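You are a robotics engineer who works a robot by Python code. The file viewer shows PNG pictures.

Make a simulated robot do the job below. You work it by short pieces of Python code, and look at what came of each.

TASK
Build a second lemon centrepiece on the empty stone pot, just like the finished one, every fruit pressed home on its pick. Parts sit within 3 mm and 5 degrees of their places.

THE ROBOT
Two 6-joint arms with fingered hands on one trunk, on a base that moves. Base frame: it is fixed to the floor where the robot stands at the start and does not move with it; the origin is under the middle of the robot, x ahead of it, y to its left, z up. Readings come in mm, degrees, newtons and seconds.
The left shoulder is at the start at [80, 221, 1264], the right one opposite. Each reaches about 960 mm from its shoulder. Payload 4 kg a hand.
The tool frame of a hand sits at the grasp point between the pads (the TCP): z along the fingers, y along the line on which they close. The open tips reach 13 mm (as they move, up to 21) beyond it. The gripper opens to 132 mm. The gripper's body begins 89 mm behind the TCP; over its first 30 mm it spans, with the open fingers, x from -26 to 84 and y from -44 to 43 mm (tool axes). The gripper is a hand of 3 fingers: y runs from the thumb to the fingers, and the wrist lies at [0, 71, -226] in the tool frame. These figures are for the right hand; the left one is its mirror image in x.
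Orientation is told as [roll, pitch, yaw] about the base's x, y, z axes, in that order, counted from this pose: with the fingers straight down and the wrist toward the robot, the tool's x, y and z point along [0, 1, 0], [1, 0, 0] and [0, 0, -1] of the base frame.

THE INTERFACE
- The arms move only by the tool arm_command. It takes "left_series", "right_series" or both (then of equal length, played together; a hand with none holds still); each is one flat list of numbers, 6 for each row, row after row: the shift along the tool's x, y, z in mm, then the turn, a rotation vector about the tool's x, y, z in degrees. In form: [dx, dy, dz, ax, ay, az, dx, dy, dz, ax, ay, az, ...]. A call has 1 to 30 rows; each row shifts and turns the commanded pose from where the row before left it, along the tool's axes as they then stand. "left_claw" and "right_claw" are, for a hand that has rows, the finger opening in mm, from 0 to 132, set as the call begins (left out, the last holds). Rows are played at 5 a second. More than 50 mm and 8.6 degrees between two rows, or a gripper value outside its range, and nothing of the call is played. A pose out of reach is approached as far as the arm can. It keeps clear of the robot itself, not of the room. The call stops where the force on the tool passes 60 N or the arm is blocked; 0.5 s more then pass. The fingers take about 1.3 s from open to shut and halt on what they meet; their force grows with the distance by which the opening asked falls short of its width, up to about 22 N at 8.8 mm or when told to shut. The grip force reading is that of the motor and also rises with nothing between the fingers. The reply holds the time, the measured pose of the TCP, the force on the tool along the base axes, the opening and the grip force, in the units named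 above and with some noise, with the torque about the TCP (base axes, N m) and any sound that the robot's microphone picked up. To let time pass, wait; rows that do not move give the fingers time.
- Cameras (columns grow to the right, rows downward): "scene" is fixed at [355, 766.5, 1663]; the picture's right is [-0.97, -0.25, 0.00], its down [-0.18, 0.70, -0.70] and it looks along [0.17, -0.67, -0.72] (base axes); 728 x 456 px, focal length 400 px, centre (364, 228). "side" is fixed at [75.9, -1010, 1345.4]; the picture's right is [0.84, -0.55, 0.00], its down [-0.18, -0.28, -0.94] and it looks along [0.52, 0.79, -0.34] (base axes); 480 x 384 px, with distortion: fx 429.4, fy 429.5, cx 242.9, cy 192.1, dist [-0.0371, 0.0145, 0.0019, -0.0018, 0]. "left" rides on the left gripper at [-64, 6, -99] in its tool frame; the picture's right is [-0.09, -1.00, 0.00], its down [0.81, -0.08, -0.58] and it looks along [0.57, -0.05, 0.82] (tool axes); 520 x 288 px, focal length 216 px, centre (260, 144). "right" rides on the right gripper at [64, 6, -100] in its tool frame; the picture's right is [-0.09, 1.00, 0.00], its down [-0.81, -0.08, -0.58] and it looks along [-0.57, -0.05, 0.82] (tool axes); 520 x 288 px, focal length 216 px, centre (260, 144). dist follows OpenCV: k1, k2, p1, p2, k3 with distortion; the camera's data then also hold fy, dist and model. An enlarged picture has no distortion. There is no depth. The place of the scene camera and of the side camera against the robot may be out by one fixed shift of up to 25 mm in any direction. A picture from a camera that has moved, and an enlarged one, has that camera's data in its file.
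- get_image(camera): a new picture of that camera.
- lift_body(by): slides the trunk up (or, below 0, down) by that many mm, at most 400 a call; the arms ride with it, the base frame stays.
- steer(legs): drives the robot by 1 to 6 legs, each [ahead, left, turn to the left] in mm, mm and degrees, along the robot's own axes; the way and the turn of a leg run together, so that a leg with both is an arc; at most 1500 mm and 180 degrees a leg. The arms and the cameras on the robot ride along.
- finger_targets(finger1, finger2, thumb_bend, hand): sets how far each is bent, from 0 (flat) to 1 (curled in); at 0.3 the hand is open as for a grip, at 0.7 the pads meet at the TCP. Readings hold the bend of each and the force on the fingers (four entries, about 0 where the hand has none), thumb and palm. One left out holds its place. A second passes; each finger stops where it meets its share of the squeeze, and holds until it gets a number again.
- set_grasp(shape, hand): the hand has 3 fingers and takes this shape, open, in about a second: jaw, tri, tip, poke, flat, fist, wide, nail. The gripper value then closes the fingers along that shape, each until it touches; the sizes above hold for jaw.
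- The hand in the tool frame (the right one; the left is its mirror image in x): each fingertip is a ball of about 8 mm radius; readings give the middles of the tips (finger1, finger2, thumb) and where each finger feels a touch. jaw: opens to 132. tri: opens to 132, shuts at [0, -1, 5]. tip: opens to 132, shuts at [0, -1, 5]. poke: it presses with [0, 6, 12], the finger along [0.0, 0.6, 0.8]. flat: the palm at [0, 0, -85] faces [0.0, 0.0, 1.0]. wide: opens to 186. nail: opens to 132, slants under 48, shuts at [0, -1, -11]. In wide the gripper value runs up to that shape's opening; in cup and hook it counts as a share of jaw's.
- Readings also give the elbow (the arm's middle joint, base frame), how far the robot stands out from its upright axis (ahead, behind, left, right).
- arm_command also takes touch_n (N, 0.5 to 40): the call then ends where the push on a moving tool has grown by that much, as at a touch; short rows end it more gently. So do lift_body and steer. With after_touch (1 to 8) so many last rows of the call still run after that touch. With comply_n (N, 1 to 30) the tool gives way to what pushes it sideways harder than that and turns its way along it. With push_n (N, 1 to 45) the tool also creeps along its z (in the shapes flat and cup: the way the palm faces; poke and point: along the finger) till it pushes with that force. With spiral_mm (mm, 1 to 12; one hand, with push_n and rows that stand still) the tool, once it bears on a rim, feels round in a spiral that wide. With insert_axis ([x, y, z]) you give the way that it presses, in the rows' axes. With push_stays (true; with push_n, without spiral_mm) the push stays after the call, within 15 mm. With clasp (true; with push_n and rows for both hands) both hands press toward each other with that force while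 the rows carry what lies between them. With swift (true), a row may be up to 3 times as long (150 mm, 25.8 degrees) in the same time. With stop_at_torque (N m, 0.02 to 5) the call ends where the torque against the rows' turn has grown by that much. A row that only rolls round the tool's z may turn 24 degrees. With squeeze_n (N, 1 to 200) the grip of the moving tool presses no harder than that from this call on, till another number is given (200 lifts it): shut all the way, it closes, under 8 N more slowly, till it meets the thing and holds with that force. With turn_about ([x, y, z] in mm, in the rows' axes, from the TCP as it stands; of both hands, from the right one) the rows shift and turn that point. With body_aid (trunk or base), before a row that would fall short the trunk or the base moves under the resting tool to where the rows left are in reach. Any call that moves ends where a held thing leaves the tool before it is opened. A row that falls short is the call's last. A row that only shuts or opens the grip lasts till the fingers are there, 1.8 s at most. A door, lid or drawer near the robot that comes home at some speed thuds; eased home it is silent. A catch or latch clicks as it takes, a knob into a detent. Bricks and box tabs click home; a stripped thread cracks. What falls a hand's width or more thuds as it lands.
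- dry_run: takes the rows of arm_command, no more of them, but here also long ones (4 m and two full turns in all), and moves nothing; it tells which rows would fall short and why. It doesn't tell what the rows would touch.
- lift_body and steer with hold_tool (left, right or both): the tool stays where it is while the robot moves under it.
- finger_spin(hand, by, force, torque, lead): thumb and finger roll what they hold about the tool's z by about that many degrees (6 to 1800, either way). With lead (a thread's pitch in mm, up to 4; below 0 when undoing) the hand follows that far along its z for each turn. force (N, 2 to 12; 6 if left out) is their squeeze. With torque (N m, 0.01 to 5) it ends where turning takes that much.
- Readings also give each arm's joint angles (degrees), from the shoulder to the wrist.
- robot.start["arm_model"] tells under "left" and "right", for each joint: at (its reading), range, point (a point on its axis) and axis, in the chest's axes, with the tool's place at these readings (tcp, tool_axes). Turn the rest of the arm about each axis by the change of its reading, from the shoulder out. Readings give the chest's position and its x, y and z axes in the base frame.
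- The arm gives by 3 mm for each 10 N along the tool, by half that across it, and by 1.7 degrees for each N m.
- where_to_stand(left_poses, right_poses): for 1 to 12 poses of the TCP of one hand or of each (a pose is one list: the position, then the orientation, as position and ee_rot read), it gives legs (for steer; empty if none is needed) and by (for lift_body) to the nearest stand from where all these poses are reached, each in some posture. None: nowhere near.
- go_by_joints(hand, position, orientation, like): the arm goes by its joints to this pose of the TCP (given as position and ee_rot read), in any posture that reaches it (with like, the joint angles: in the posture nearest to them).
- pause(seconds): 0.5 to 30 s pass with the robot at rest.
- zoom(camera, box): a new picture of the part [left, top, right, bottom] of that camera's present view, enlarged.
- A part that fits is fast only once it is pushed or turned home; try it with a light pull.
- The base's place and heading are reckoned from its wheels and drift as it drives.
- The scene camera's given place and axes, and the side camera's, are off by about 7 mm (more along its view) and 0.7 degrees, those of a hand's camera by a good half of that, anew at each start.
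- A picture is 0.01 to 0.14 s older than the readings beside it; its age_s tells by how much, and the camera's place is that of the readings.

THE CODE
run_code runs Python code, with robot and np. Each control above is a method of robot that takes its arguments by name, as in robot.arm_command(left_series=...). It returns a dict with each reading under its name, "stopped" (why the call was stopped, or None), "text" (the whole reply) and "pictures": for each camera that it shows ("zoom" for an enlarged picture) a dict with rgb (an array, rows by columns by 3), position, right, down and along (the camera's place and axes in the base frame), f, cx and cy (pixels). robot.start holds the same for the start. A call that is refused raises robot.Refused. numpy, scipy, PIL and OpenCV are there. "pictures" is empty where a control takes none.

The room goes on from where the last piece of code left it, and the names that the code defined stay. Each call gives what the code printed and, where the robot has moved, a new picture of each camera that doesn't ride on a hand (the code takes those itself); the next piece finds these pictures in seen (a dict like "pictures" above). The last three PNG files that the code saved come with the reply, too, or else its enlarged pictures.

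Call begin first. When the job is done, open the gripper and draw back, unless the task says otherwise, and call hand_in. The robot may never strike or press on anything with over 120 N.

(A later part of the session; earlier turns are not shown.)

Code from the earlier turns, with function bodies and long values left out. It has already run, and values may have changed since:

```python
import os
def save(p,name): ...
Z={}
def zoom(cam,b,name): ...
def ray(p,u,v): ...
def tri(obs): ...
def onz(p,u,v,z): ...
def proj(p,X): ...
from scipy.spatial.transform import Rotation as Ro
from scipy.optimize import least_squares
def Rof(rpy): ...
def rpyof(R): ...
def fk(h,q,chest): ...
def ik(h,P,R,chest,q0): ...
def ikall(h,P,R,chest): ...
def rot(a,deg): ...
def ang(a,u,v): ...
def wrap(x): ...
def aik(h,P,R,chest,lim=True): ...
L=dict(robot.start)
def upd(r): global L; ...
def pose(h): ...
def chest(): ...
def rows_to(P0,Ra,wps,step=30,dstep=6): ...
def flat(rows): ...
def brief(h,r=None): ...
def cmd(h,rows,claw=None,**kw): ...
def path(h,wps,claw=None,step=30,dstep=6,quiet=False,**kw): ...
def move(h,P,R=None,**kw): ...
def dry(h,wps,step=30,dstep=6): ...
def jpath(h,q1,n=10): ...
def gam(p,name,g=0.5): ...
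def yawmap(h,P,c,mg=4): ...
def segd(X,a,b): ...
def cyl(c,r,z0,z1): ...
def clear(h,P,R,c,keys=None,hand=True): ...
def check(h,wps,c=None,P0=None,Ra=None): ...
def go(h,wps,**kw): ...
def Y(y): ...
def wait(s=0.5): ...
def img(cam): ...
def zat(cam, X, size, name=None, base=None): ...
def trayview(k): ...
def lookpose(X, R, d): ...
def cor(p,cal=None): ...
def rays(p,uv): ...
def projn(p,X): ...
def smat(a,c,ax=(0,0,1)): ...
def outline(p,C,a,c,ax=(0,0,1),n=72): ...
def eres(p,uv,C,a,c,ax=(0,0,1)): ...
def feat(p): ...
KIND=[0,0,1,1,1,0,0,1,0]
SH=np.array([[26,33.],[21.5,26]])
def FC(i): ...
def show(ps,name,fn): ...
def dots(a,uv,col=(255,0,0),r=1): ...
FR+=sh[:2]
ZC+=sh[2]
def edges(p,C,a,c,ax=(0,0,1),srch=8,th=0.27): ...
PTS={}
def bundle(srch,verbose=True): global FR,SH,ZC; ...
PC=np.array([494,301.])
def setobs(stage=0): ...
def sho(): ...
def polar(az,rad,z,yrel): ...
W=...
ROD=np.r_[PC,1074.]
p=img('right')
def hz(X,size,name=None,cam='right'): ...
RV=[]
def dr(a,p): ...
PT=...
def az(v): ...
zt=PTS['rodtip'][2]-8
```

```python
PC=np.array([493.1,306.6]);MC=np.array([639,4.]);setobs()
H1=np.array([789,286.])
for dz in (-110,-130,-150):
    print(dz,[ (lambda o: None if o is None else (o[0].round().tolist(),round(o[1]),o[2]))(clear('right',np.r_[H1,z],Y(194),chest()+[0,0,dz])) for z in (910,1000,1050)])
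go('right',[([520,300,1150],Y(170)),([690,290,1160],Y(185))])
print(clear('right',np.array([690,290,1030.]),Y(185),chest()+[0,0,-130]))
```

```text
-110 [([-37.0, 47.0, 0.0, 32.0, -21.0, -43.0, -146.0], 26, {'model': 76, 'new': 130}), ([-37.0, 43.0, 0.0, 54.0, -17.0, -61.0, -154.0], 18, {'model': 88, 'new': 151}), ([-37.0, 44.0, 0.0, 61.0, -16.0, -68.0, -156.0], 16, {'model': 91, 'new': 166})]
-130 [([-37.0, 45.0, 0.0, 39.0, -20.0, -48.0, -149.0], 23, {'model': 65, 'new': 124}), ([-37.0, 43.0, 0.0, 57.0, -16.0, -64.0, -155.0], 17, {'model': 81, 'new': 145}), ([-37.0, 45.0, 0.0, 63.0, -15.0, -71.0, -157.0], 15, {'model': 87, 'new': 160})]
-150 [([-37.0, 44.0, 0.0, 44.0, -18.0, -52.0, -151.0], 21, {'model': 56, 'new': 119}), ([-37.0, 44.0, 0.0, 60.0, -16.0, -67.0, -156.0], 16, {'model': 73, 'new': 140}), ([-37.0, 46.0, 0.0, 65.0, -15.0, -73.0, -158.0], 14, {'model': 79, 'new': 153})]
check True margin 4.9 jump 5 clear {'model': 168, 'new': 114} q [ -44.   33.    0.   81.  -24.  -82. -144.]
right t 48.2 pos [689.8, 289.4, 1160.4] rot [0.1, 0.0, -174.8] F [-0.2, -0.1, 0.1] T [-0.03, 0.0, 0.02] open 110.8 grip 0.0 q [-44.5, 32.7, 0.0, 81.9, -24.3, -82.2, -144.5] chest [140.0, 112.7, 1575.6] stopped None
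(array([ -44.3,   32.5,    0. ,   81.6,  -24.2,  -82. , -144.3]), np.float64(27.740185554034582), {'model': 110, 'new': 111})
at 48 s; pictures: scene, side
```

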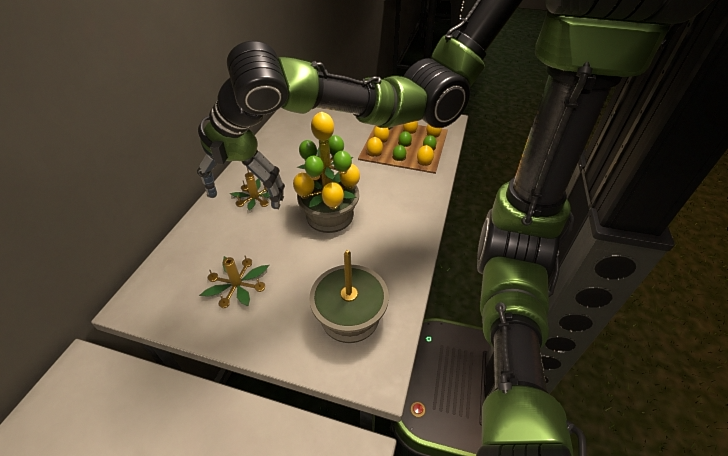

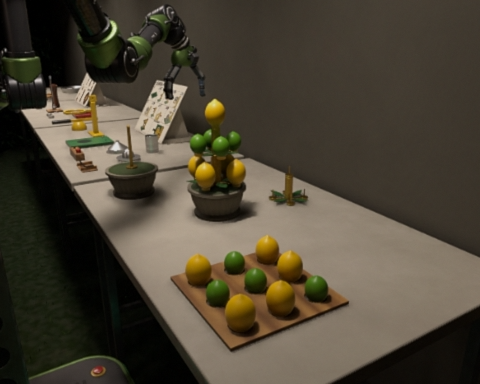

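```python
upd(robot.lift_body(by=-115));brief('right')
go('right',[([789,236,1010],Y(194))],step=25);wait()
hz(np.r_[H1,870],260,'h0')
go('right',[([789,286,970],Y(194))],step=20);wait()
hz(np.r_[H1,880],260,'h1');hz(np.r_[H1,925],90,'h1t')
```

```text
right t 50.1 pos [689.9, 290.3, 1046.2] rot [0.0, 0.1, -174.9] F [-0.1, -0.8, 0.3] T [-0.01, -0.01, -0.04] open 110.8 grip 0.1 q [-44.5, 32.6, 0.0, 81.8, -24.4, -82.0, -144.3] chest [139.8, 112.4, 1461.2] stopped None
check True margin 12.2 jump 4 clear {'model': 59, 'new': 130} q [ -33.   38.    0.   67.  -13.  -66. -160.]
right t 51.7 pos [788.8, 235.8, 1009.8] rot [0.0, -0.3, -166.3] F [-0.2, -0.1, -0.3] T [0.0, -0.01, -0.01] open 110.8 grip 0.0 q [-33.2, 37.8, 0.0, 66.5, -13.2, -66.7, -159.6] chest [139.8, 112.0, 1461.2] stopped None
check True margin 14.8 jump 6 clear {'model': 67, 'new': 142} q [ -37.   43.    0.   50.  -17.  -57. -152.]
right t 53.5 pos [790.4, 284.8, 970.4] rot [0.0, -0.3, -166.2] F [0.3, 0.9, 0.2] T [-0.01, -0.01, 0.02] open 110.8 grip 0.1 q [-37.1, 43.4, 0.0, 49.9, -17.6, -57.0, -152.0] chest [140.0, 112.5, 1461.2] stopped None
at 54 s; pictures: scene, side, h0.png, h1.png, h1t.png
```

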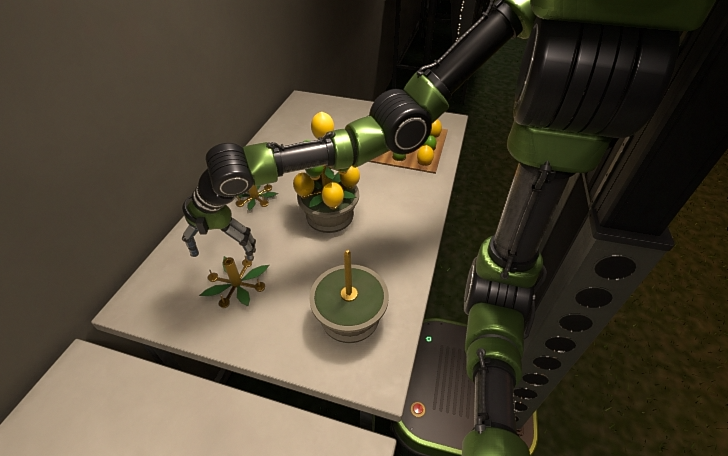

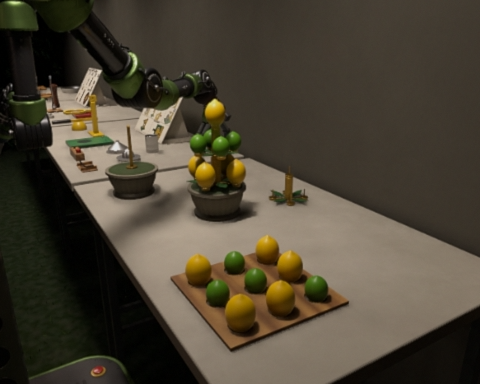

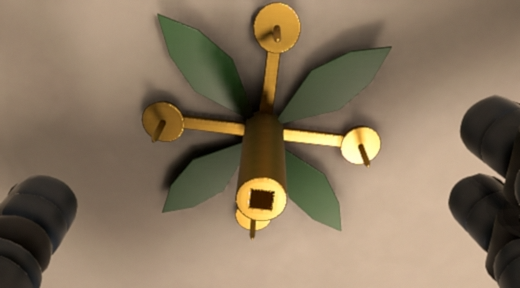

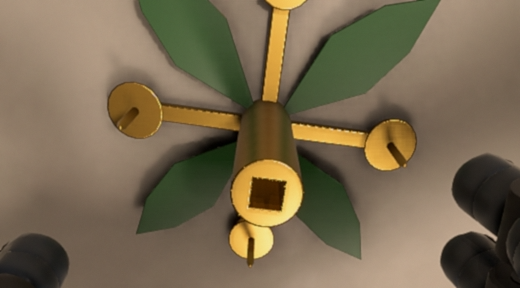

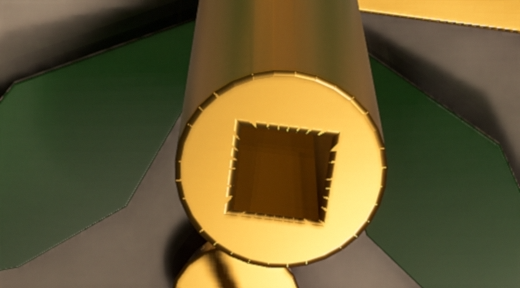

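```python
obs={'h1top':[('h0',262,199),('h1',267,193),('h1t',281,171),('a0',289,106)],
 'c_s':[('h0',277,28),('a0',411,112)],'c_e':[('h0',163,122),('h1',135,110),('a0',187,207)],'c_w':[('h0',361,146),('h1',391,145),('a0',493,269)],'c_n':[('h1',251,239),('a0',260,373)],
 't_e':[('h0',155,140),('h1',120,128),('a0',168,160)],'t_w':[('h0',367,165),('h1',405,167),('a0',480,223)],'t_n':[('h0',252,237),('h1',249,267),('a0',241,329)]}
HB={}
for n,o in obs.items():
    X,e=tri([(cor(Z[k]),u,v) for k,u,v in o]);HB[n]=X;print(n,X,e)
print(az(HB['c_e']-HB['c_w']),az(HB['c_n']-HB['c_s']),np.linalg.norm(HB['c_e']-HB['c_w'])/2,(HB['c_e']+HB['c_w'])/2,(HB['c_n']+HB['c_s'])/2)
zt=HB['h1top'][2]
X=[onz(cor(Z['h1t']),*uv,zt) for uv in [(236,120),(340,133),(326,224),(225,212)]]
print([(round(np.linalg.norm(b-a),2),round(az(b-a)%90,1)) for a,b in zip(X,X[1:]+X[:1])],np.mean(X,0))
print(np.linalg.norm(onz(cor(Z['h1t']),176,165,zt)-onz(cor(Z['h1t']),386,172,zt)))
```

```text
h1top [786.3 284.1 934.7] [0.8 0.6 0.8 1.7]
c_s [786.8 222.1 858.3] [1.5 1.5]
c_e [847.6 284.9 859. ] [1.1 0.6 1.6]
c_w [724.3 283.3 858.7] [1.1 0.5 1.3]
c_n [784.7 345.3 859.4] [1. 1.]
t_e [846.9 284.6 886.8] [0.7 1.3 1.3]
t_w [724.7 283.3 885.7] [1.9 1.5 2.1]
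t_n [785.5 345.2 885.8] [1.3 1.7 1.7]
0.7616774535638375 90.97707334286036 61.65152086623041 [785.9 284.1 858.8] [785.8 283.7 858.8]
[(np.float64(11.96), np.float64(0.9)), (np.float64(11.53), np.float64(1.8)), (np.float64(12.14), np.float64(0.9)), (np.float64(11.53), np.float64(0.9))] [786.5 285.2 934.7]
24.438709673679227
at 54 s; pictures: none, as the robot has not moved
```

```python
def mpose(h='right',n=2):
    Ps=[];Rs=[]
    for i in range(n):
        wait();p,r=pose(h);Ps.append(p);Rs.append(r)
    return np.mean(Ps,0),Ro.from_matrix(np.array(Rs)).mean().as_matrix()
def fine(P,R,h='right',tol=0.5,n=3,**kw):
    P=np.array(P,float)
    for i in range(n+1):
        p,r=mpose(h,2);e=P-p;rv=np.degrees(Ro.from_matrix(r.T@R).as_rotvec())
        if (np.linalg.norm(e)<tol and np.linalg.norm(rv)<.3) or i==n: break
        assert np.linalg.norm(e)<8
        cmd(h,[np.r_[r.T@e,rv]],**kw)
    print('fine',i,'err',e.round(2).tolist(),rv.round(2).tolist(),'F',L[h+'_contact_force']);return p,r
def down(d,h='right',step=8,**kw):
    P,R=pose(h);n=int(np.ceil(abs(d)/step));v=R.T@np.array([0,0,-d/n])
    r=cmd(h,[np.r_[v,0,0,0]]*n,**kw);return r
def grip(claw,h='right',n=3,**kw): return cmd(h,[np.zeros(6)]*n,claw,**kw)
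H1=np.array([786.1,284.3]);Rg=Y(194)
Pg=np.r_[H1,915]-Rg@[0,1.5,0]
go('right',[(Pg+[0,0,40],Rg)],claw=55,step=10)
r=down(40,touch_n=4);brief('right')
fine(Pg,Rg)
hz(np.r_[H1,915],300,'g0')
r=grip(0);wait();brief('right');print(L['right_fingertips'],L['right_finger forces']);print(r['text'])
hz(np.r_[H1,915],300,'g1')
zat('scene',np.r_[H1,900],122,'g2',base=cor(dict(robot.start['pictures']['scene'],cam='scene')))
```

```text
check True margin 20.6 jump 0 clear {'model': 77, 'new': 137} q [ -37.   43.    0.   48.  -18.  -54. -151.]
right t 55.0 pos [788.7, 286.5, 954.8] rot [0.1, 0.2, -165.8] F [-0.3, 0.2, 0.2] T [0.0, 0.02, 0.01] open 67.5 grip 0.2 q [-37.1, 43.0, 0.0, 48.1, -18.0, -54.5, -151.6] chest [139.9, 112.2, 1461.2] stopped None
right t 57.3 pos [788.6, 285.0, 915.3] rot [0.1, 0.2, -165.7] F [0.5, 0.2, 0.2] T [0.02, 0.01, 0.0] open 54.8 grip 0.1 q [-37.0, 44.8, 0.0, 38.1, -20.1, -46.7, -148.3] chest [140.0, 112.3, 1461.2] stopped None
fine 3 err [0.26, 0.96, -0.4] [-0.0, 0.4, -0.4] F [-0.4, 0.0, -0.2]
right t 67.8 pos [786.7, 284.7, 915.5] rot [-0.3, -0.1, -166.2] F [0.3, 0.7, -0.1] T [-0.06, 0.07, 0.02] open 17.0 grip 21.8 q [-37.0, 44.9, 0.0, 38.0, -19.9, -46.9, -147.7] chest [142.1, 112.7, 1461.8] stopped None
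[[12.3, 16.7, 5.2], [-11.0, 17.5, 5.0], [-0.1, -14.5, 3.2]] [10.1, 10.3, 0.1, 0.0, 19.8, 0.0]
clock: 67.3
left_position: [174.9, 775.0, 938.9]
left_ee_rot: [29.7, -26.8, 40.8]
left_contact_force: [-0.3, 0.5, -0.6]
left_mean force: [-0.02, 0.02, 0.08]
left_ft_torque: [-0.01, 0.0, -0.03]
left_opening: 131.7
left_grip_force: 0.1
left_shape: jaw
left_bend: [0.3, 0.3, 0.3]
left_finger forces: [0.1, 0.1, 0.0, 0.0, 0.0, 0.0]
left_fingertips: [[-12.2, 73.7, 5.3], [12.2, 73.9, 4.7], [-0.3, -74.8, 3.7]]
left_joint angles: [88.6, -5.4, 0.0, 112.2, -27.5, -99.3, -37.3]
left_elbow: [219.1, 333.6, 1084.4]
right_position: [788.0, 283.7, 915.5]
right_ee_rot: [-0.3, -0.2, -166.3]
right_contact_force: [-0.4, 0.0, -0.2]
right_mean force: [0.01, 0.02, -0.01]
right_ft_torque: [0.0, 0.06, 0.0]
right_opening: 16.9
right_grip_force: 22.0
right_shape: jaw
right_bend: [0.65, 0.65, 0.66]
right_finger forces: [9.9, 10.1, 0.0, 0.1, 19.4, 0.0]
right_fingertips: [[12.3, 16.7, 5.2], [-11.0, 17.5, 5.0], [-0.1, -14.5, 3.2]]
right_touch: [[8.6, 12.8, 5.0], [-7.5, 12.8, 4.5], [-0.3, -8.4, 2.5]]
right_joint angles: [-36.9, 44.8, 0.0, 38.0, -19.9, -46.9, -147.8]
right_elbow: [451.1, 64.2, 1223.2]
right joints allow a turn about the tool's z of: [20.0, -10.0]
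trunk travel left (down, up): [-714.0, 126.0]
robot x, y, heading: [139.1, 109.4, -0.0]
stands out: [711.0, 290.0, 731.0, 319.0]
chest position: [140.3, 112.3, 1461.2]
chest axes: [[1.0, -0.001, -0.0021], [0.001, 1.0, -0.0017], [0.0021, 0.0017, 1.0]]
at 68 s; pictures: scene, side, g0.png, g1.png, g2.png
```

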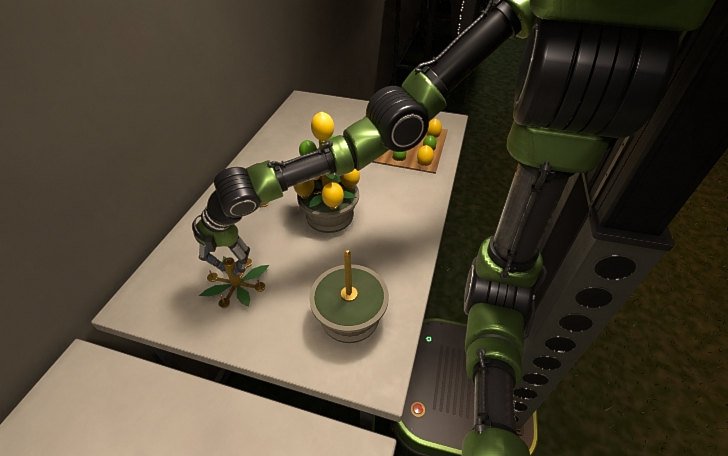

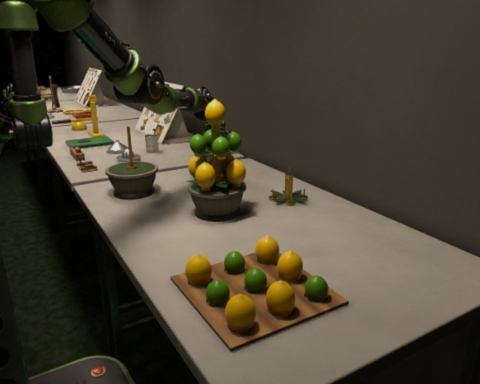

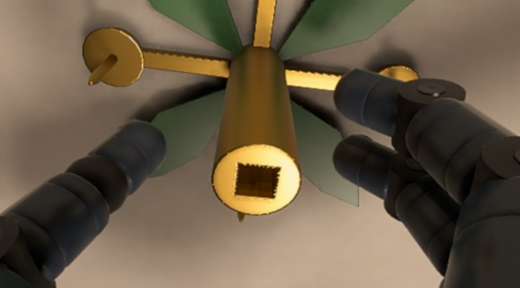

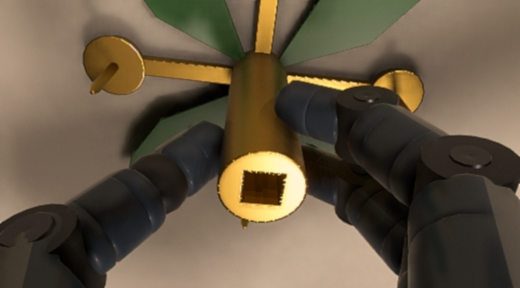

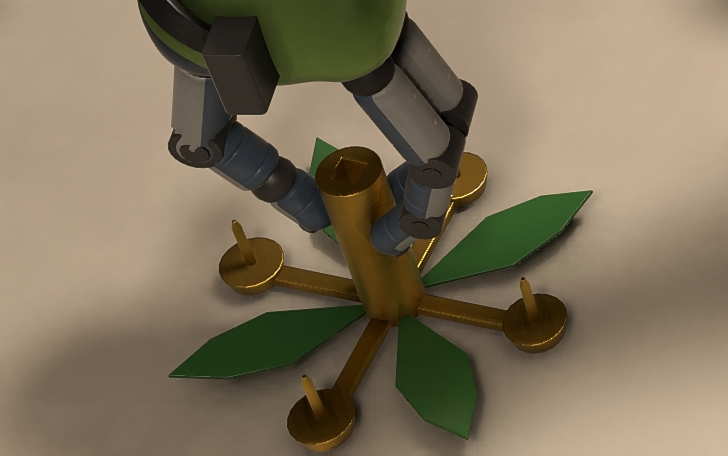

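```python
down(-60,step=10);wait(1);brief('right');print(L['right_mean force'])
upd(robot.lift_body(by=115));brief('right')
P,R=pose('right')
go('right',[([730,295,1165],Y(190)),([600,305,1185],Y(184)),(np.r_[PC,1185],Y(179.6))],step=25,dstep=4)
wait()
FIX={c:dict(robot.start['pictures'][c],cam=c) for c in('scene','side')}
def fz(cam,X,size,name=None): return zat(cam,X,size,name,base=cor(FIX[cam]))
P,R=pose('right')
hz(P+[0,0,-10],300,'g1');fz('scene',np.r_[PC,1130],150,'g2');fz('side',np.r_[PC,1130],90,'g3')
```

```text
right t 70.7 pos [789.4, 285.5, 976.4] rot [-0.3, -0.1, -166.3] F [-0.2, 0.1, -3.7] T [-0.01, -0.01, -0.04] open 16.9 grip 22.1 q [-37.0, 42.6, 0.0, 52.4, -17.0, -58.3, -152.5] chest [142.1, 112.7, 1461.8] stopped None
[-0.13, 0.21, -3.79]
right t 72.8 pos [787.3, 286.0, 1090.8] rot [-0.3, -0.2, -166.1] F [0.7, -0.7, -3.2] T [0.03, 0.01, -0.01] open 17.0 grip 21.9 q [-37.0, 42.6, 0.0, 52.4, -17.0, -58.4, -152.5] chest [140.7, 112.5, 1577.3] stopped None
check True margin 11.7 jump 6 clear {'model': 137, 'new': 185} q [ -64.   20.    0.  106.  -36. -103. -132.]
right t 77.0 pos [494.1, 305.8, 1184.9] rot [0.1, 0.2, 179.5] F [-0.2, 0.7, -3.8] T [0.03, -0.06, 0.01] open 17.2 grip 21.9 q [-63.9, 20.4, 0.0, 106.1, -36.7, -103.3, -131.8] chest [139.0, 112.4, 1576.8] stopped None
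at 78 s; pictures: scene, side, g1.png, g2.png, g3.png
```

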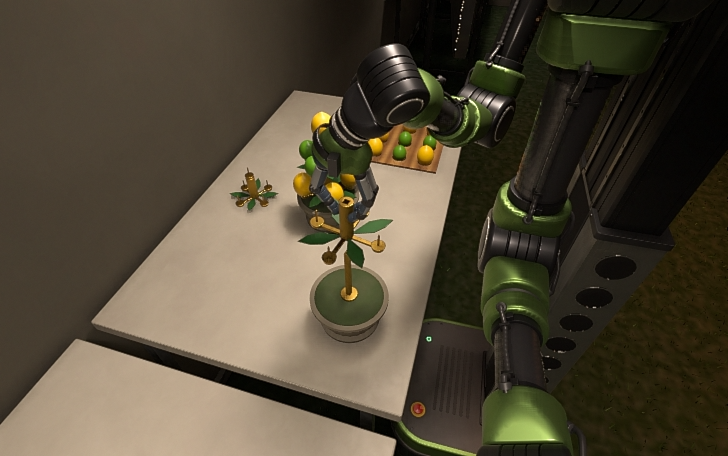

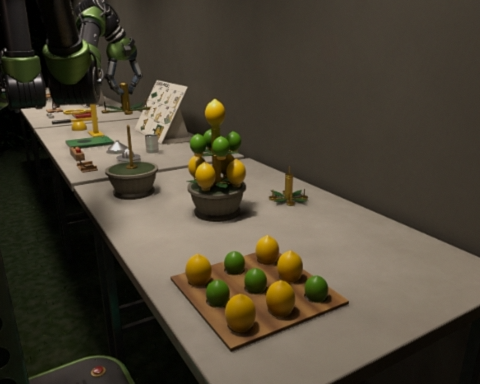

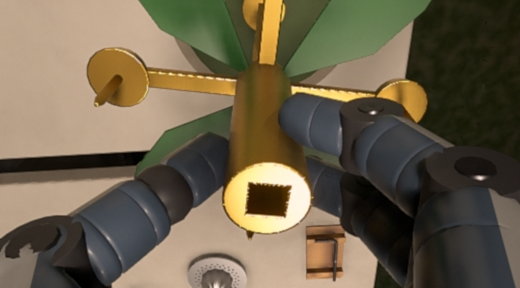

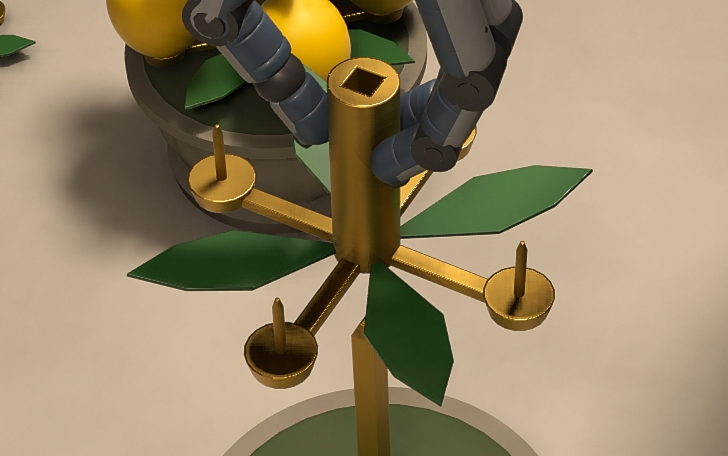

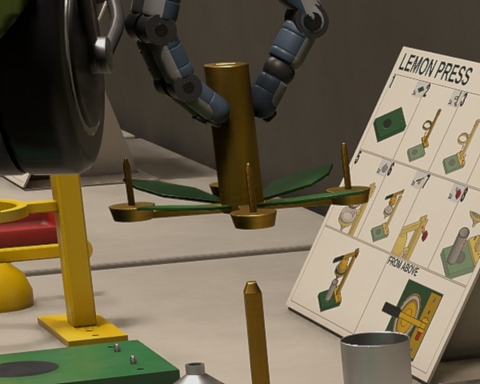

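```python
def hubpts(rad=62,top=84,cup=8.6,tip=36):
    m={'top':np.array([0,0,top*1.]),'bot':np.zeros(3)}
    for n,a in zip('enws',(0,90,180,270)):
        d=np.array([np.cos(np.radians(a)),np.sin(np.radians(a)),0])*rad
        m['c'+n]=d+[0,0,cup];m['t'+n]=d+[0,0,tip]
    return m
def fithub(ob,m,X0,yaw0,free=False):
    ob=[(cor(Z[k]),n,np.array(uv,float)) for k,n,uv in ob]
    def RR(x): return Ro.from_euler('zxy',[x[5],x[3],x[4]],degrees=True).as_matrix()
    def f(x):
        R=RR(x);return np.concatenate([(projn(p,x[:3]+R@m[n])[0]-uv)*np.linalg.norm(x[:3]-p['position'])/p['f'] for p,n,uv in ob])
    s=least_squares(f,np.r_[X0,0,0,yaw0],loss='soft_l1',f_scale=.5)
    print('pos',s.x[:3],'tilt x,y',s.x[3:5].round(2).tolist(),'yaw',s.x[5].round(2),'rms',np.sqrt(np.mean(s.fun**2)).round(2),s.fun.reshape(-1,2).round(1).tolist())
    return s.x[:3],RR(s.x)
ob=[('g1','top',(268,198)),('g1','ce',(117,76)),('g1','te',(97,104)),('g1','tn',(250,237)),
('g2','top',(363,80)),('g2','ce',(222,178)),('g2','cw',(519,293)),('g2','cn',(281,348)),('g2','te',(218,125)),('g2','tw',(523,241)),('g2','tn',(277,298)),
('g3','top',(226,65)),('g3','tw',(126,158)),('g3','ts',(252,164)),('g3','te',(344,143)),('g3','cw',(130,207)),('g3','cs',(254,212)),('g3','ce',(349,189))]
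Xh,Rh=fithub(ob,hubpts(),np.r_[PC,1120],-13)
fithub([o for o in ob if o[0]!='g1'],hubpts(),np.r_[PC,1120],-13)
Pt,Rt=mpose(n=4);print(Pt,rpyof(Rt),Rt.T@(Xh-Pt))
for k in('g2','g3'): print(projn(cor(Z[k]),PTS['rodtip']))
```

```text
pos [ 492.4  306.  1119.2] tilt x,y [-0.98, -1.03] yaw -12.7 rms 0.8 [[1.5, 0.7], [1.1, 0.3], [-0.1, -0.2], [1.0, 0.9], [-0.1, -0.0], [-0.4, -1.2], [0.4, -0.5], [-0.3, 0.4], [-0.9, -1.0], [0.1, -0.5], [-0.3, -0.3], [0.6, 1.2], [0.1, 0.6], [-2.4, -0.4], [0.1, 0.7], [1.6, -0.0], [-0.1, 0.5], [-0.1, 1.1]]
pos [ 492.5  307.2 1119.6] tilt x,y [-0.44, -1.24] yaw -12.26 rms 0.68 [[0.0, 0.0], [-1.1, -0.4], [0.3, -0.2], [-0.3, 0.8], [-1.4, -0.5], [0.2, -0.4], [-0.1, -0.1], [0.1, 0.7], [-0.3, 0.2], [-2.2, -0.3], [-0.4, -0.0], [1.2, -0.4], [0.1, 0.5], [-0.6, 0.4]]
[ 494.3  306.6 1183. ] [  0.1   0.2 179.5] [ 0.5  2.1 63.8]
[[367.6 322.4]]
[[251.4 282.8]]
at 80 s; pictures: scene, side
```

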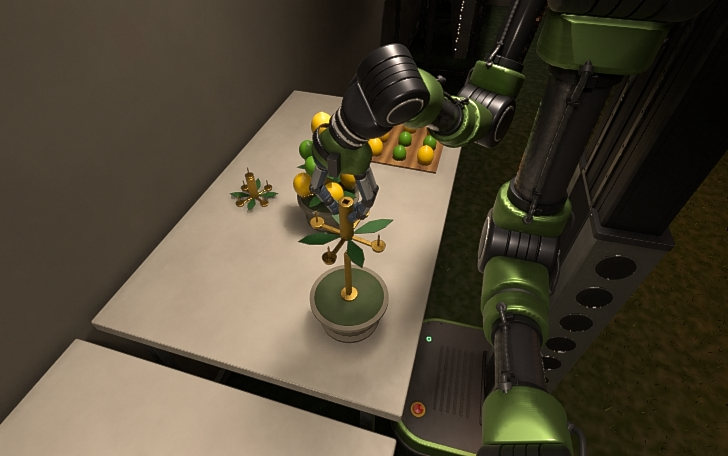

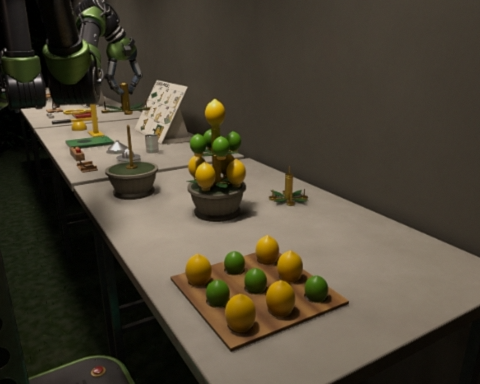

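```python
def rel(dP,rv=(0,0,0),about=None,h='right',n=1,claw=None,**kw):
    P,R=pose(h);Rd=Ro.from_rotvec(np.radians(rv)).as_matrix();about=P if about is None else np.array(about)
    Pn=about+Rd@(P-about)+np.array(dP,float)
    rows=rows_to(P,R,[(Pn,Rd@R)],max(1e-3,np.linalg.norm(Pn-P)/n+1e-6),6)
    return cmd(h,rows,claw,**kw)
rel([0.7,0.2,0],[0.6,1.1,-0.9],about=Xh,n=2)
r=down(33,step=5,touch_n=4);wait();brief('right');print(r['stopped'])
fz('side',np.r_[PC,1090],80,'g3')
r=down(28,step=2,touch_n=5);wait();brief('right');print(r['stopped'],L['right_mean force'])
fz('scene',np.r_[PC,1090],150,'g2');fz('side',np.r_[PC,1090],80,'g4')
```

```text
right t 82.8 pos [495.5, 306.9, 1150.8] rot [-0.4, -1.0, 178.6] F [0.2, 0.3, -3.9] T [-0.01, -0.01, -0.02] open 16.8 grip 21.7 q [-63.3, 18.3, 0.0, 103.3, -35.1, -99.8, -128.2] chest [139.2, 112.4, 1576.8] stopped None
None
right t 86.6 pos [494.7, 306.1, 1122.8] rot [-0.4, -0.9, 178.6] F [0.8, -0.4, -3.4] T [-0.02, -0.05, 0.03] open 16.8 grip 22.0 q [-63.3, 16.5, 0.0, 100.7, -34.8, -96.3, -125.7] chest [139.4, 112.3, 1576.8] stopped None
None [1.22, -0.58, -3.0]
at 87 s; pictures: scene, side, g3.png, g2.png, g4.png
```

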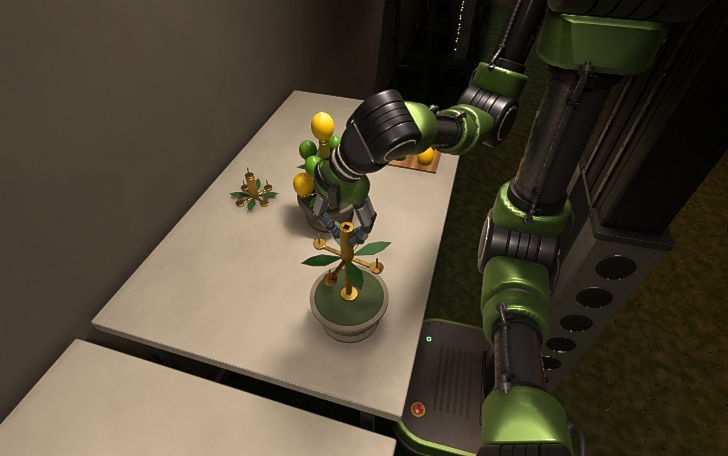

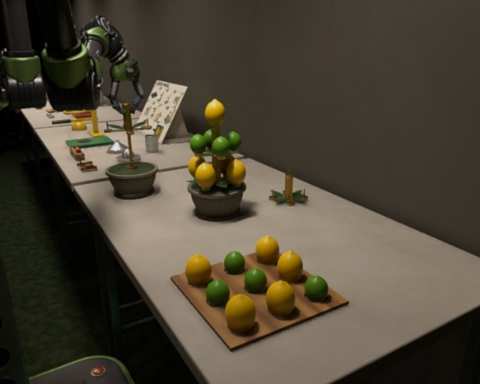

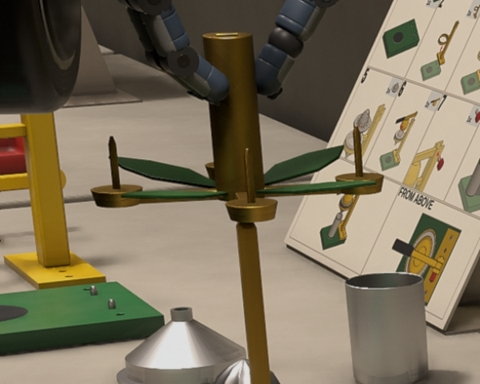

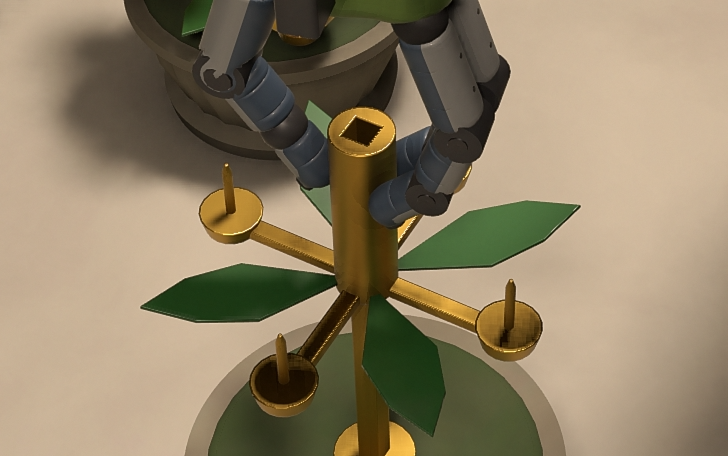

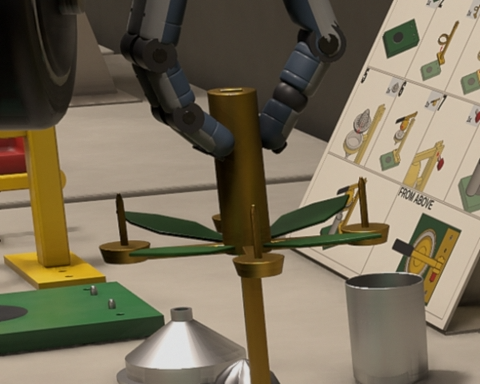

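```python
rel([0.4,-0.2,0])
def mf(): 
    wait(0.6);return np.array(L['right_mean force'])
for d in (35,35,35):
    r=down(d,step=4,touch_n=6);F=mf();print(L['right_position'],F,L['right_ft_torque'],r['stopped'])
    if r['stopped']: break
    if np.linalg.norm(F[:2])>1: rel(np.r_[np.clip(F[:2]*0.2,-1,1),0])
if not r['stopped']:
    r=down(16,step=1.5,touch_n=8);F=mf();print(L['right_position'],F,L['right_ft_torque'],r['stopped'])
    print([l for l in r['text'].split('\n') if not l.startswith(('left_','right_','chest','trunk','robot','stands'))])
fz('scene',np.r_[PC,990],150,'g2');fz('side',np.r_[PC,990],90,'g4')
```

```text
[495.4, 307.1, 1087.9] [-0.3 -2.6 -2.8] [-0.06, -0.06, 0.0] None
[496.4, 306.9, 1053.4] [-0.5 -2.5 -2.2] [-0.05, -0.03, 0.02] None
[495.7, 306.0, 1018.0] [-2.5 -0.4 -3.1] [0.0, 0.03, 0.01] None
[495.1, 305.7, 1006.5] [-0.5 -3.4 -0.7] [-0.03, -0.01, 0.02] stopped in row 11 (right hand): the force on the tool changed by as much as was asked; the commanded pose now lies on the row's line, as far along as the tool got
['clock: 100.1', "right joints allow a turn about the tool's z of: [60.0, -50.0]", "stopped in row 11 (right hand): the force on the tool changed by as much as was asked; the commanded pose now lies on the row's line, as far along as the tool got"]
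at 101 s; pictures: scene, side, g2.png, g4.png
```

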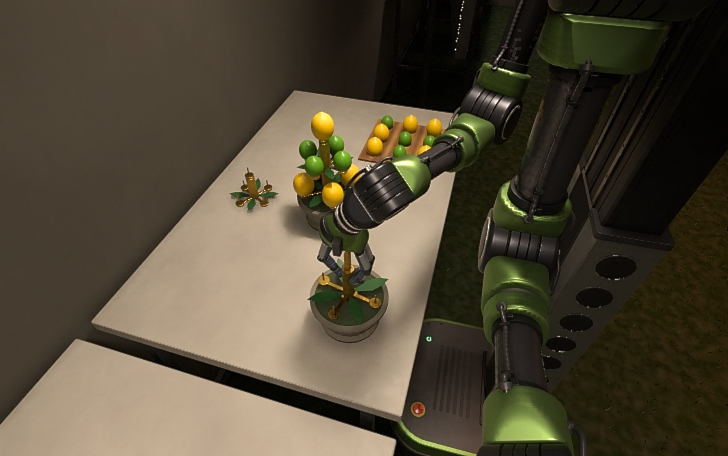

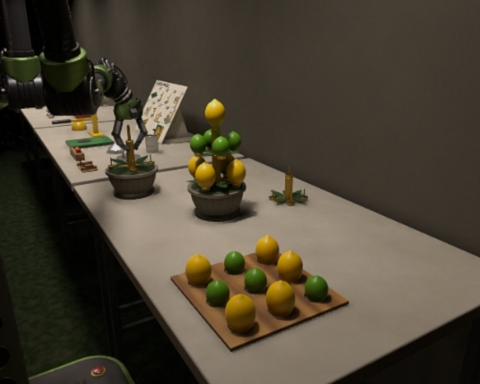

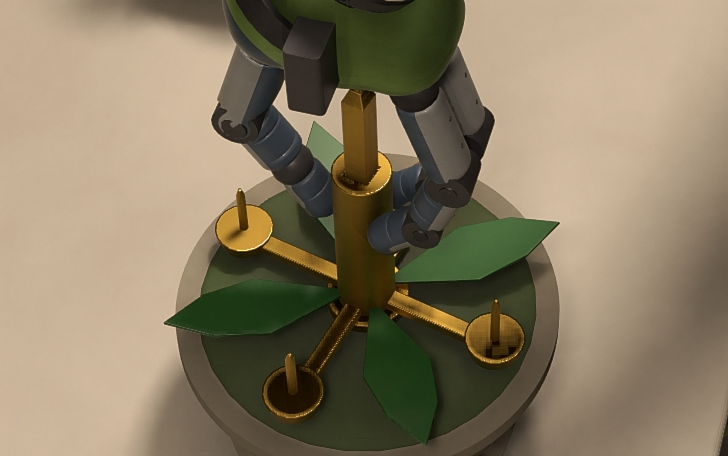

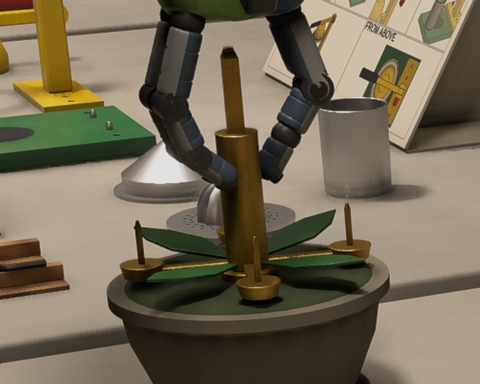

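```python
def notes(r): return [l for l in r['text'].split('\n') if not l.startswith(('left_','right_','chest','trunk','robot','stands','clock','right joints','left joints'))]
r=cmd('right',[np.zeros(6)]*8,push_n=10);brief('right');print(notes(r))
down(-2,step=2)
grip(60);brief('right')
down(-110,step=15);wait();brief('right')
hz(np.r_[PC,970],220,'k0');fz('scene',np.r_[PC,985],122,'k1');fz('side',np.r_[PC,985],80,'k2')
```

```text
right t 102.5 pos [495.2, 305.8, 1006.0] rot [-0.5, -1.0, 178.7] F [-1.6, -5.1, 6.9] T [-0.01, 0.04, 0.02] open 17.1 grip 21.2 q [-63.2, 13.2, 0.0, 85.4, -35.1, -80.9, -115.1] chest [137.9, 111.0, 1576.3] stopped None
[]
right t 105.7 pos [495.2, 305.2, 1006.1] rot [-0.4, -1.1, 178.7] F [-0.1, 0.0, -0.3] T [0.0, 0.04, -0.01] open 59.8 grip 0.0 q [-63.1, 13.0, 0.0, 85.8, -34.9, -80.9, -115.3] chest [138.6, 112.2, 1577.0] stopped None
right t 108.4 pos [495.7, 304.6, 1112.7] rot [-0.4, -1.1, 178.7] F [-0.2, 0.6, -0.2] T [-0.01, 0.01, -0.02] open 59.8 grip 0.0 q [-63.1, 16.1, 0.0, 99.7, -34.6, -95.0, -125.0] chest [138.7, 112.3, 1577.0] stopped None
at 108 s; pictures: scene, side, k0.png, k1.png, k2.png
```

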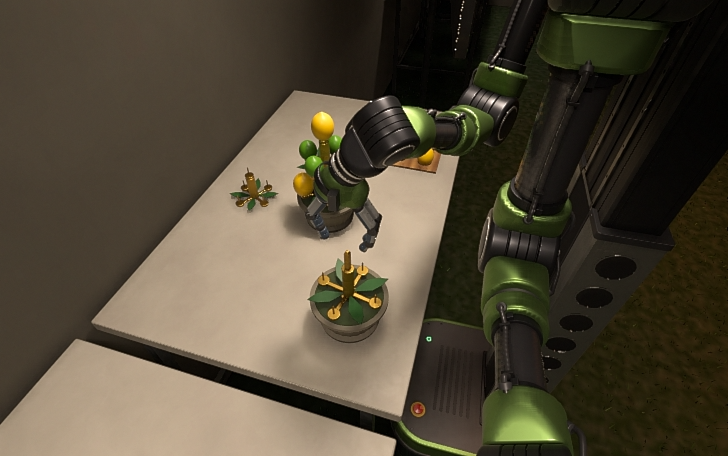

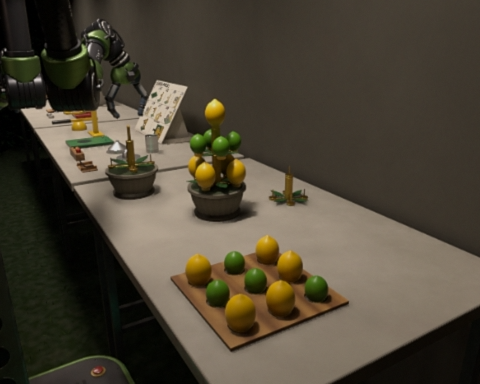

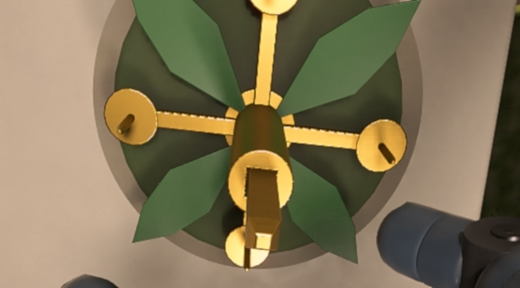

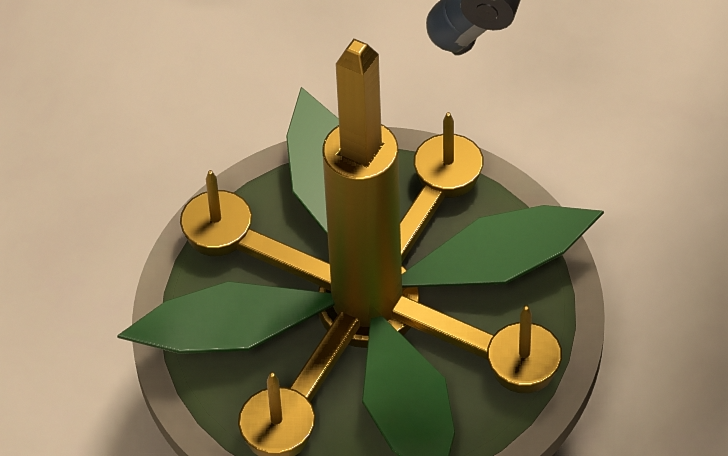

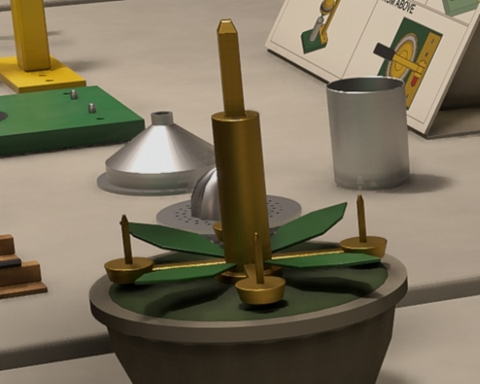

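```python
ob=[('k1','te',(211,171)),('k1','ts',(449,113)),('k1','tw',(527,306)),('k1','tn',(273,374)),('k1','ce',(215,217)),('k1','cs',(448,161)),('k1','cw',(524,353)),('k1','cn',(276,419)),('k1','top',(360,150)),
('k2','tw',(124,215)),('k2','ts',(257,233)),('k2','te',(360,195)),('k2','cw',(129,264)),('k2','cs',(261,284)),('k2','ce',(362,241)),('k2','top',(236,115)),
('k0','ce',(131,116)),('k0','cw',(382,145)),('k0','cn',(247,246)),('k0','te',(120,131)),('k0','tw',(393,163)),('k0','tn',(247,270)),('k0','top',(261,180))]
m1=hubpts(62,84,9.5,36)
Xh,Rh=fithub(ob,m1,np.r_[PC,944],-13)
PK={n:Xh+Rh@m1['t'+n] for n in 'enws'};print(PK)
print(projn(cor(Z['k1']),PTS['rodtip']),projn(cor(Z['k0']),PTS['rodtip']))
for n in ('te','ts','tw','tn','ce','cs','cw','cn','top'):
    o=[(cor(Z[k]),*uv) for k,m,uv in ob if m==n];print(n,*tri(o))
fz('scene',np.r_[MC,1030],200,'m0');fz('side',np.r_[MC,1060],120,'m1');fz('side',np.r_[MC,1010],80,'m2')
```

```text
pos [493.4 306.4 942.9] tilt x,y [0.31, -0.06] yaw -13.18 rms 0.48 [[-0.7, 0.1], [-0.2, 0.1], [0.2, 0.5], [-0.5, 0.2], [-0.3, 0.3], [0.1, -0.4], [0.6, -0.0], [-0.1, 0.2], [0.3, -0.4], [-0.1, 0.0], [-0.3, 0.4], [-0.2, -0.2], [0.0, -0.5], [-0.1, -0.6], [0.7, 0.3], [-0.3, 1.2], [-0.6, 0.1], [0.3, 0.1], [0.1, 0.7], [-1.1, -0.8], [0.9, -1.2], [-0.1, -0.3], [-0.1, 0.2]]
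{'e': array([553.7, 292.1, 978.8]), 'n': array([507.5, 366.6, 979.2]), 'w': array([433. , 320.3, 978.9]), 's': array([479.2, 245.8, 978.5])}
[[355.9  47.6]] [[263.8 241.5]]
te [553.3 292.2 978.8] [0.4 0.6 0.6]
ts [479.3 245.7 978.8] [0.3 0.3]
tw [433.4 320.7 979.1] [0.6 0.4 0.6]
tn [507.2 366.6 979.7] [0.2 0.2]
ce [553.2 292.2 952.8] [0.2 0.1 0.1]
cs [479.4 246.1 951.4] [0.1 0.1]
cw [433.3 320.5 951.9] [0.4 0.3 0. ]
cn [507.6 366.2 952.2] [0. 0.]
top [ 493.5  306.2 1027.4] [0.6 0.6 0.6]
at 108 s; pictures: m0.png, m1.png, m2.png
```

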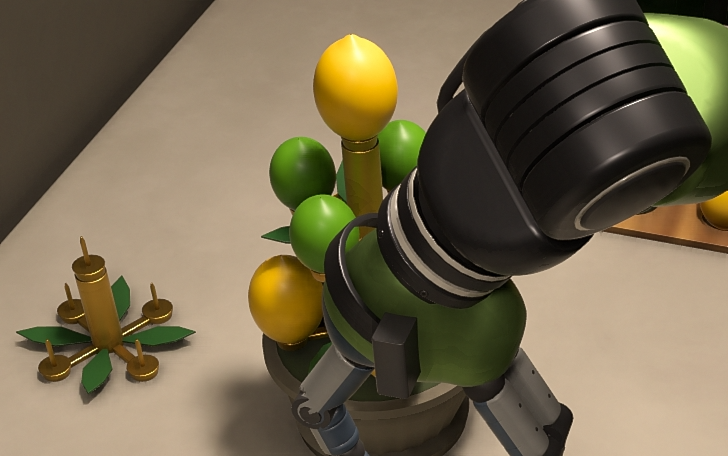

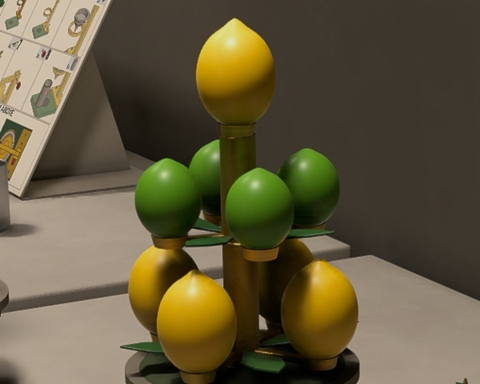

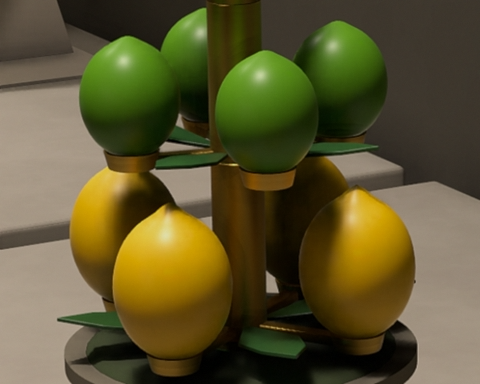

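```python
setobs(1)
for i in range(9):
    print(i,KIND[i],[(y,(lambda o: None if o is None else round(o[1]))(clear('right',np.r_[FR[i],z],Y(y),chest()))) for y,z in ((43,885),(43,970),(60,970),(88,885),(110,885),(133,885))])
for n,ys in dict(w=(122,130,140),n=(130,137,150),e=(195,205,212),s=(167,)).items():
    print(n,[(y,z,(lambda o: None if o is None else round(o[1]))(clear('right',np.r_[PK[n][:2],z],Y(y),chest()))) for y in ys for z in (988,1060)])
def corridor(z=1050,yr=130): return [polar(a,245,z,yr) for a in (-20,0,20,40)]
W=[([450,220,1110],Y(180))]+corridor()[::-1]+[(np.r_[FR[6],990],Y(70)),(np.r_[FR[6],950],Y(45))]
print(check('right',W),dry('right',W))
```

```text
0 0 [(43, 37), (43, 25), (60, 36), (88, 39), (110, 4), (133, 20)]
1 0 [(43, 34), (43, 22), (60, 32), (88, 50), (110, 20), (133, 4)]
2 1 [(43, 35), (43, 22), (60, 31), (88, 55), (110, 32), (133, None)]
3 1 [(43, 30), (43, 19), (60, 30), (88, 49), (110, 17), (133, 9)]
4 1 [(43, 26), (43, 15), (60, 25), (88, 55), (110, 32), (133, None)]
5 0 [(43, 27), (43, 14), (60, 23), (88, 52), (110, 41), (133, 6)]
6 0 [(43, 23), (43, 12), (60, 23), (88, 46), (110, 37), (133, None)]
7 1 [(43, 19), (43, 7), (60, 17), (88, 47), (110, 46), (133, 12)]
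8 0 [(43, 19), (43, 6), (60, 16), (88, 44), (110, 52), (133, 22)]
w [(122, 988, 1), (122, 1060, None), (130, 988, 4), (130, 1060, None), (140, 988, 9), (140, 1060, 0)]
n [(130, 988, 15), (130, 1060, 4), (137, 988, 18), (137, 1060, 8), (150, 988, 24), (150, 1060, 14)]
e [(195, 988, 37), (195, 1060, 31), (205, 988, 25), (205, 1060, 21), (212, 988, 16), (212, 1060, 13)]
s [(167, 988, 29), (167, 1060, 19)]
check True margin 15.2 jump 5 clear {'model': 42, 'new': 113} q [  32.  -14.    0.  105.  -39. -100.  -81.]
True every row is in reach
right fingertips at the last pose, as now bent (base frame): [[431.0, -274.0, 945.0], [447.0, -291.0, 945.0], [384.0, -337.0, 946.0]]
at 108 s; pictures: scene, side
```

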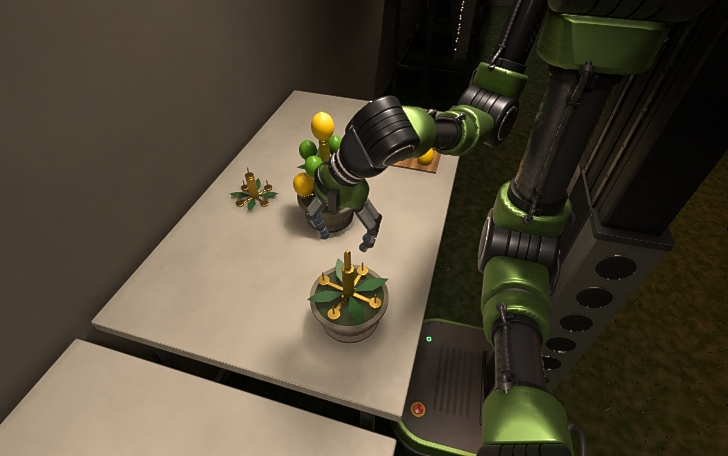

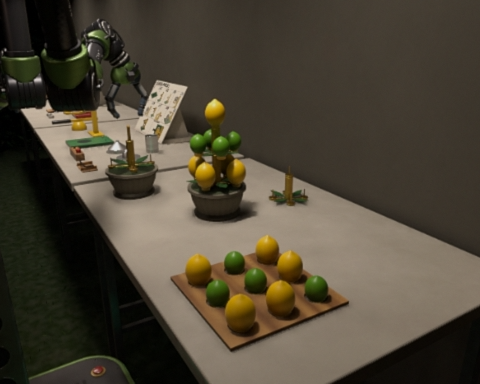

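```python
go('right',W,claw=75);wait()
def fitfruit(ps,C0,kind,srchs=(6,3),tilt=False,fixz=None,name='o.png',ax0=(0,0,1),excl=None):
    a,c=SH[kind];C=np.array(C0,float);ax=np.array(ax0,float);cp=[cor(p) for p in ps]
    for s in srchs:
        E=[edges(p,C,a,c,ax,srch=s) for p in cp]
        def un(x): return x[:3],(np.array([x[3],x[4],1]) if tilt else ax)
        def f(x):
            Cc,axx=un(x);r=[eres(p,uv,Cc,a,c,axx) for p,uv in zip(cp,E) if len(uv)]
            r.append([(x[2]-fixz)*10] if fixz is not None else [0]);r.append(x[3:5]*2);return np.concatenate(r)
        so=least_squares(f,np.r_[C,ax[:2]/ax[2]],loss='cauchy',f_scale=.35);C,ax=un(so.x);ax=ax/np.linalg.norm(ax)
    it=iter(zip(cp,E))
    def dr(im,p):
        q,uv=next(it);dots(im,outline(q,C,a,c,ax)[0],r=.8);dots(im,uv,(0,0,255),.9);dots(im,projn(q,C+ax*(c+2)),(255,0,255),1.5)
    if name: show(ps,name,dr)
    print('fruit',C.round(2).tolist(),'tilt',np.degrees(ax[:2]).round(1).tolist(),'n',[len(e) for e in E],'med',np.median(np.abs(so.fun)).round(2))
    return C,ax
p=hz(FC(6),200)
C,_=fitfruit([p],FC(6),0,fixz=ZC[0]);print(FC(6))
```

```text
check True margin 15.2 jump 5 clear {'model': 42, 'new': 113} q [  32.  -14.    0.  105.  -39. -100.  -81.]
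right t 114.9 pos [411.5, -310.5, 950.8] rot [-0.1, -0.2, 44.9] F [-0.8, -1.0, -0.9] T [0.0, 0.02, 0.03] open 75.0 grip 0.1 q [31.6, -14.6, 0.0, 106.5, -39.2, -99.8, -80.6] chest [138.7, 110.2, 1575.2] stopped None
fruit [411.99, -312.84, 880.88] tilt [0.0, 0.0] n [59] med 0.16
[ 413.  -311.6  880.9]
at 115 s; pictures: scene, side, o.png
```

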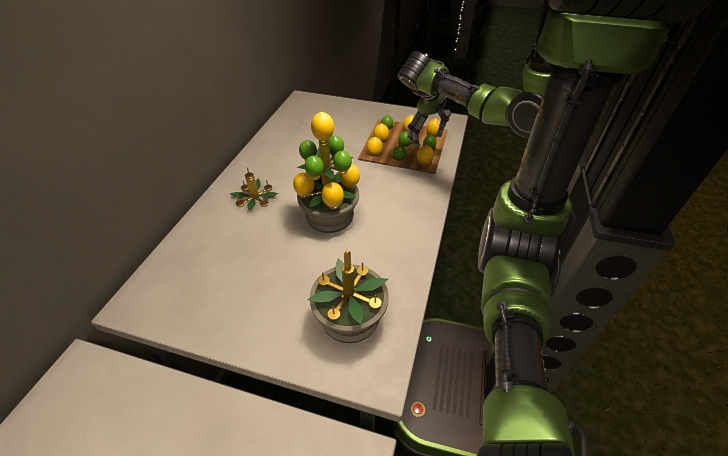

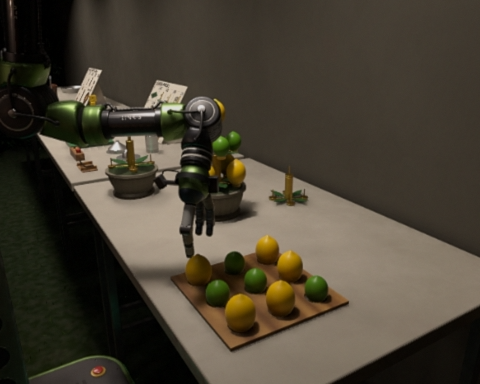

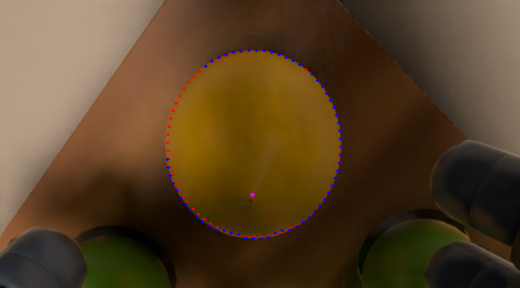

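```python
print(L['right_fingertips'])
grip(52);wait();print(L['right_fingertips'],L['right_opening'])
zt_lemon=np.mean([t[2] for t in L['right_fingertips']])
grip(45);wait();print(L['right_fingertips'],L['right_opening'])
zt_lime=np.mean([t[2] for t in L['right_fingertips']])
grip(68);wait()
P,R=pose('right');Ct=R.T@(C-np.array(p['tcp'][0]));print('fruit in tool',Ct,zt_lemon,zt_lime)
```

```text
[[12.3, 44.5, 5.0], [-13.1, 44.7, 5.2], [-0.1, -47.1, 4.0]]
[[11.8, 33.8, 4.5], [-11.6, 34.4, 4.5], [-0.5, -35.2, 3.6]] 52.5
[[11.2, 29.6, 4.6], [-11.5, 30.8, 5.0], [0.6, -32.2, 4.6]] 45.5
fruit in tool [-2.  -2.2 69.7] 4.2 4.733333333333333
at 121 s; pictures: scene, side
```

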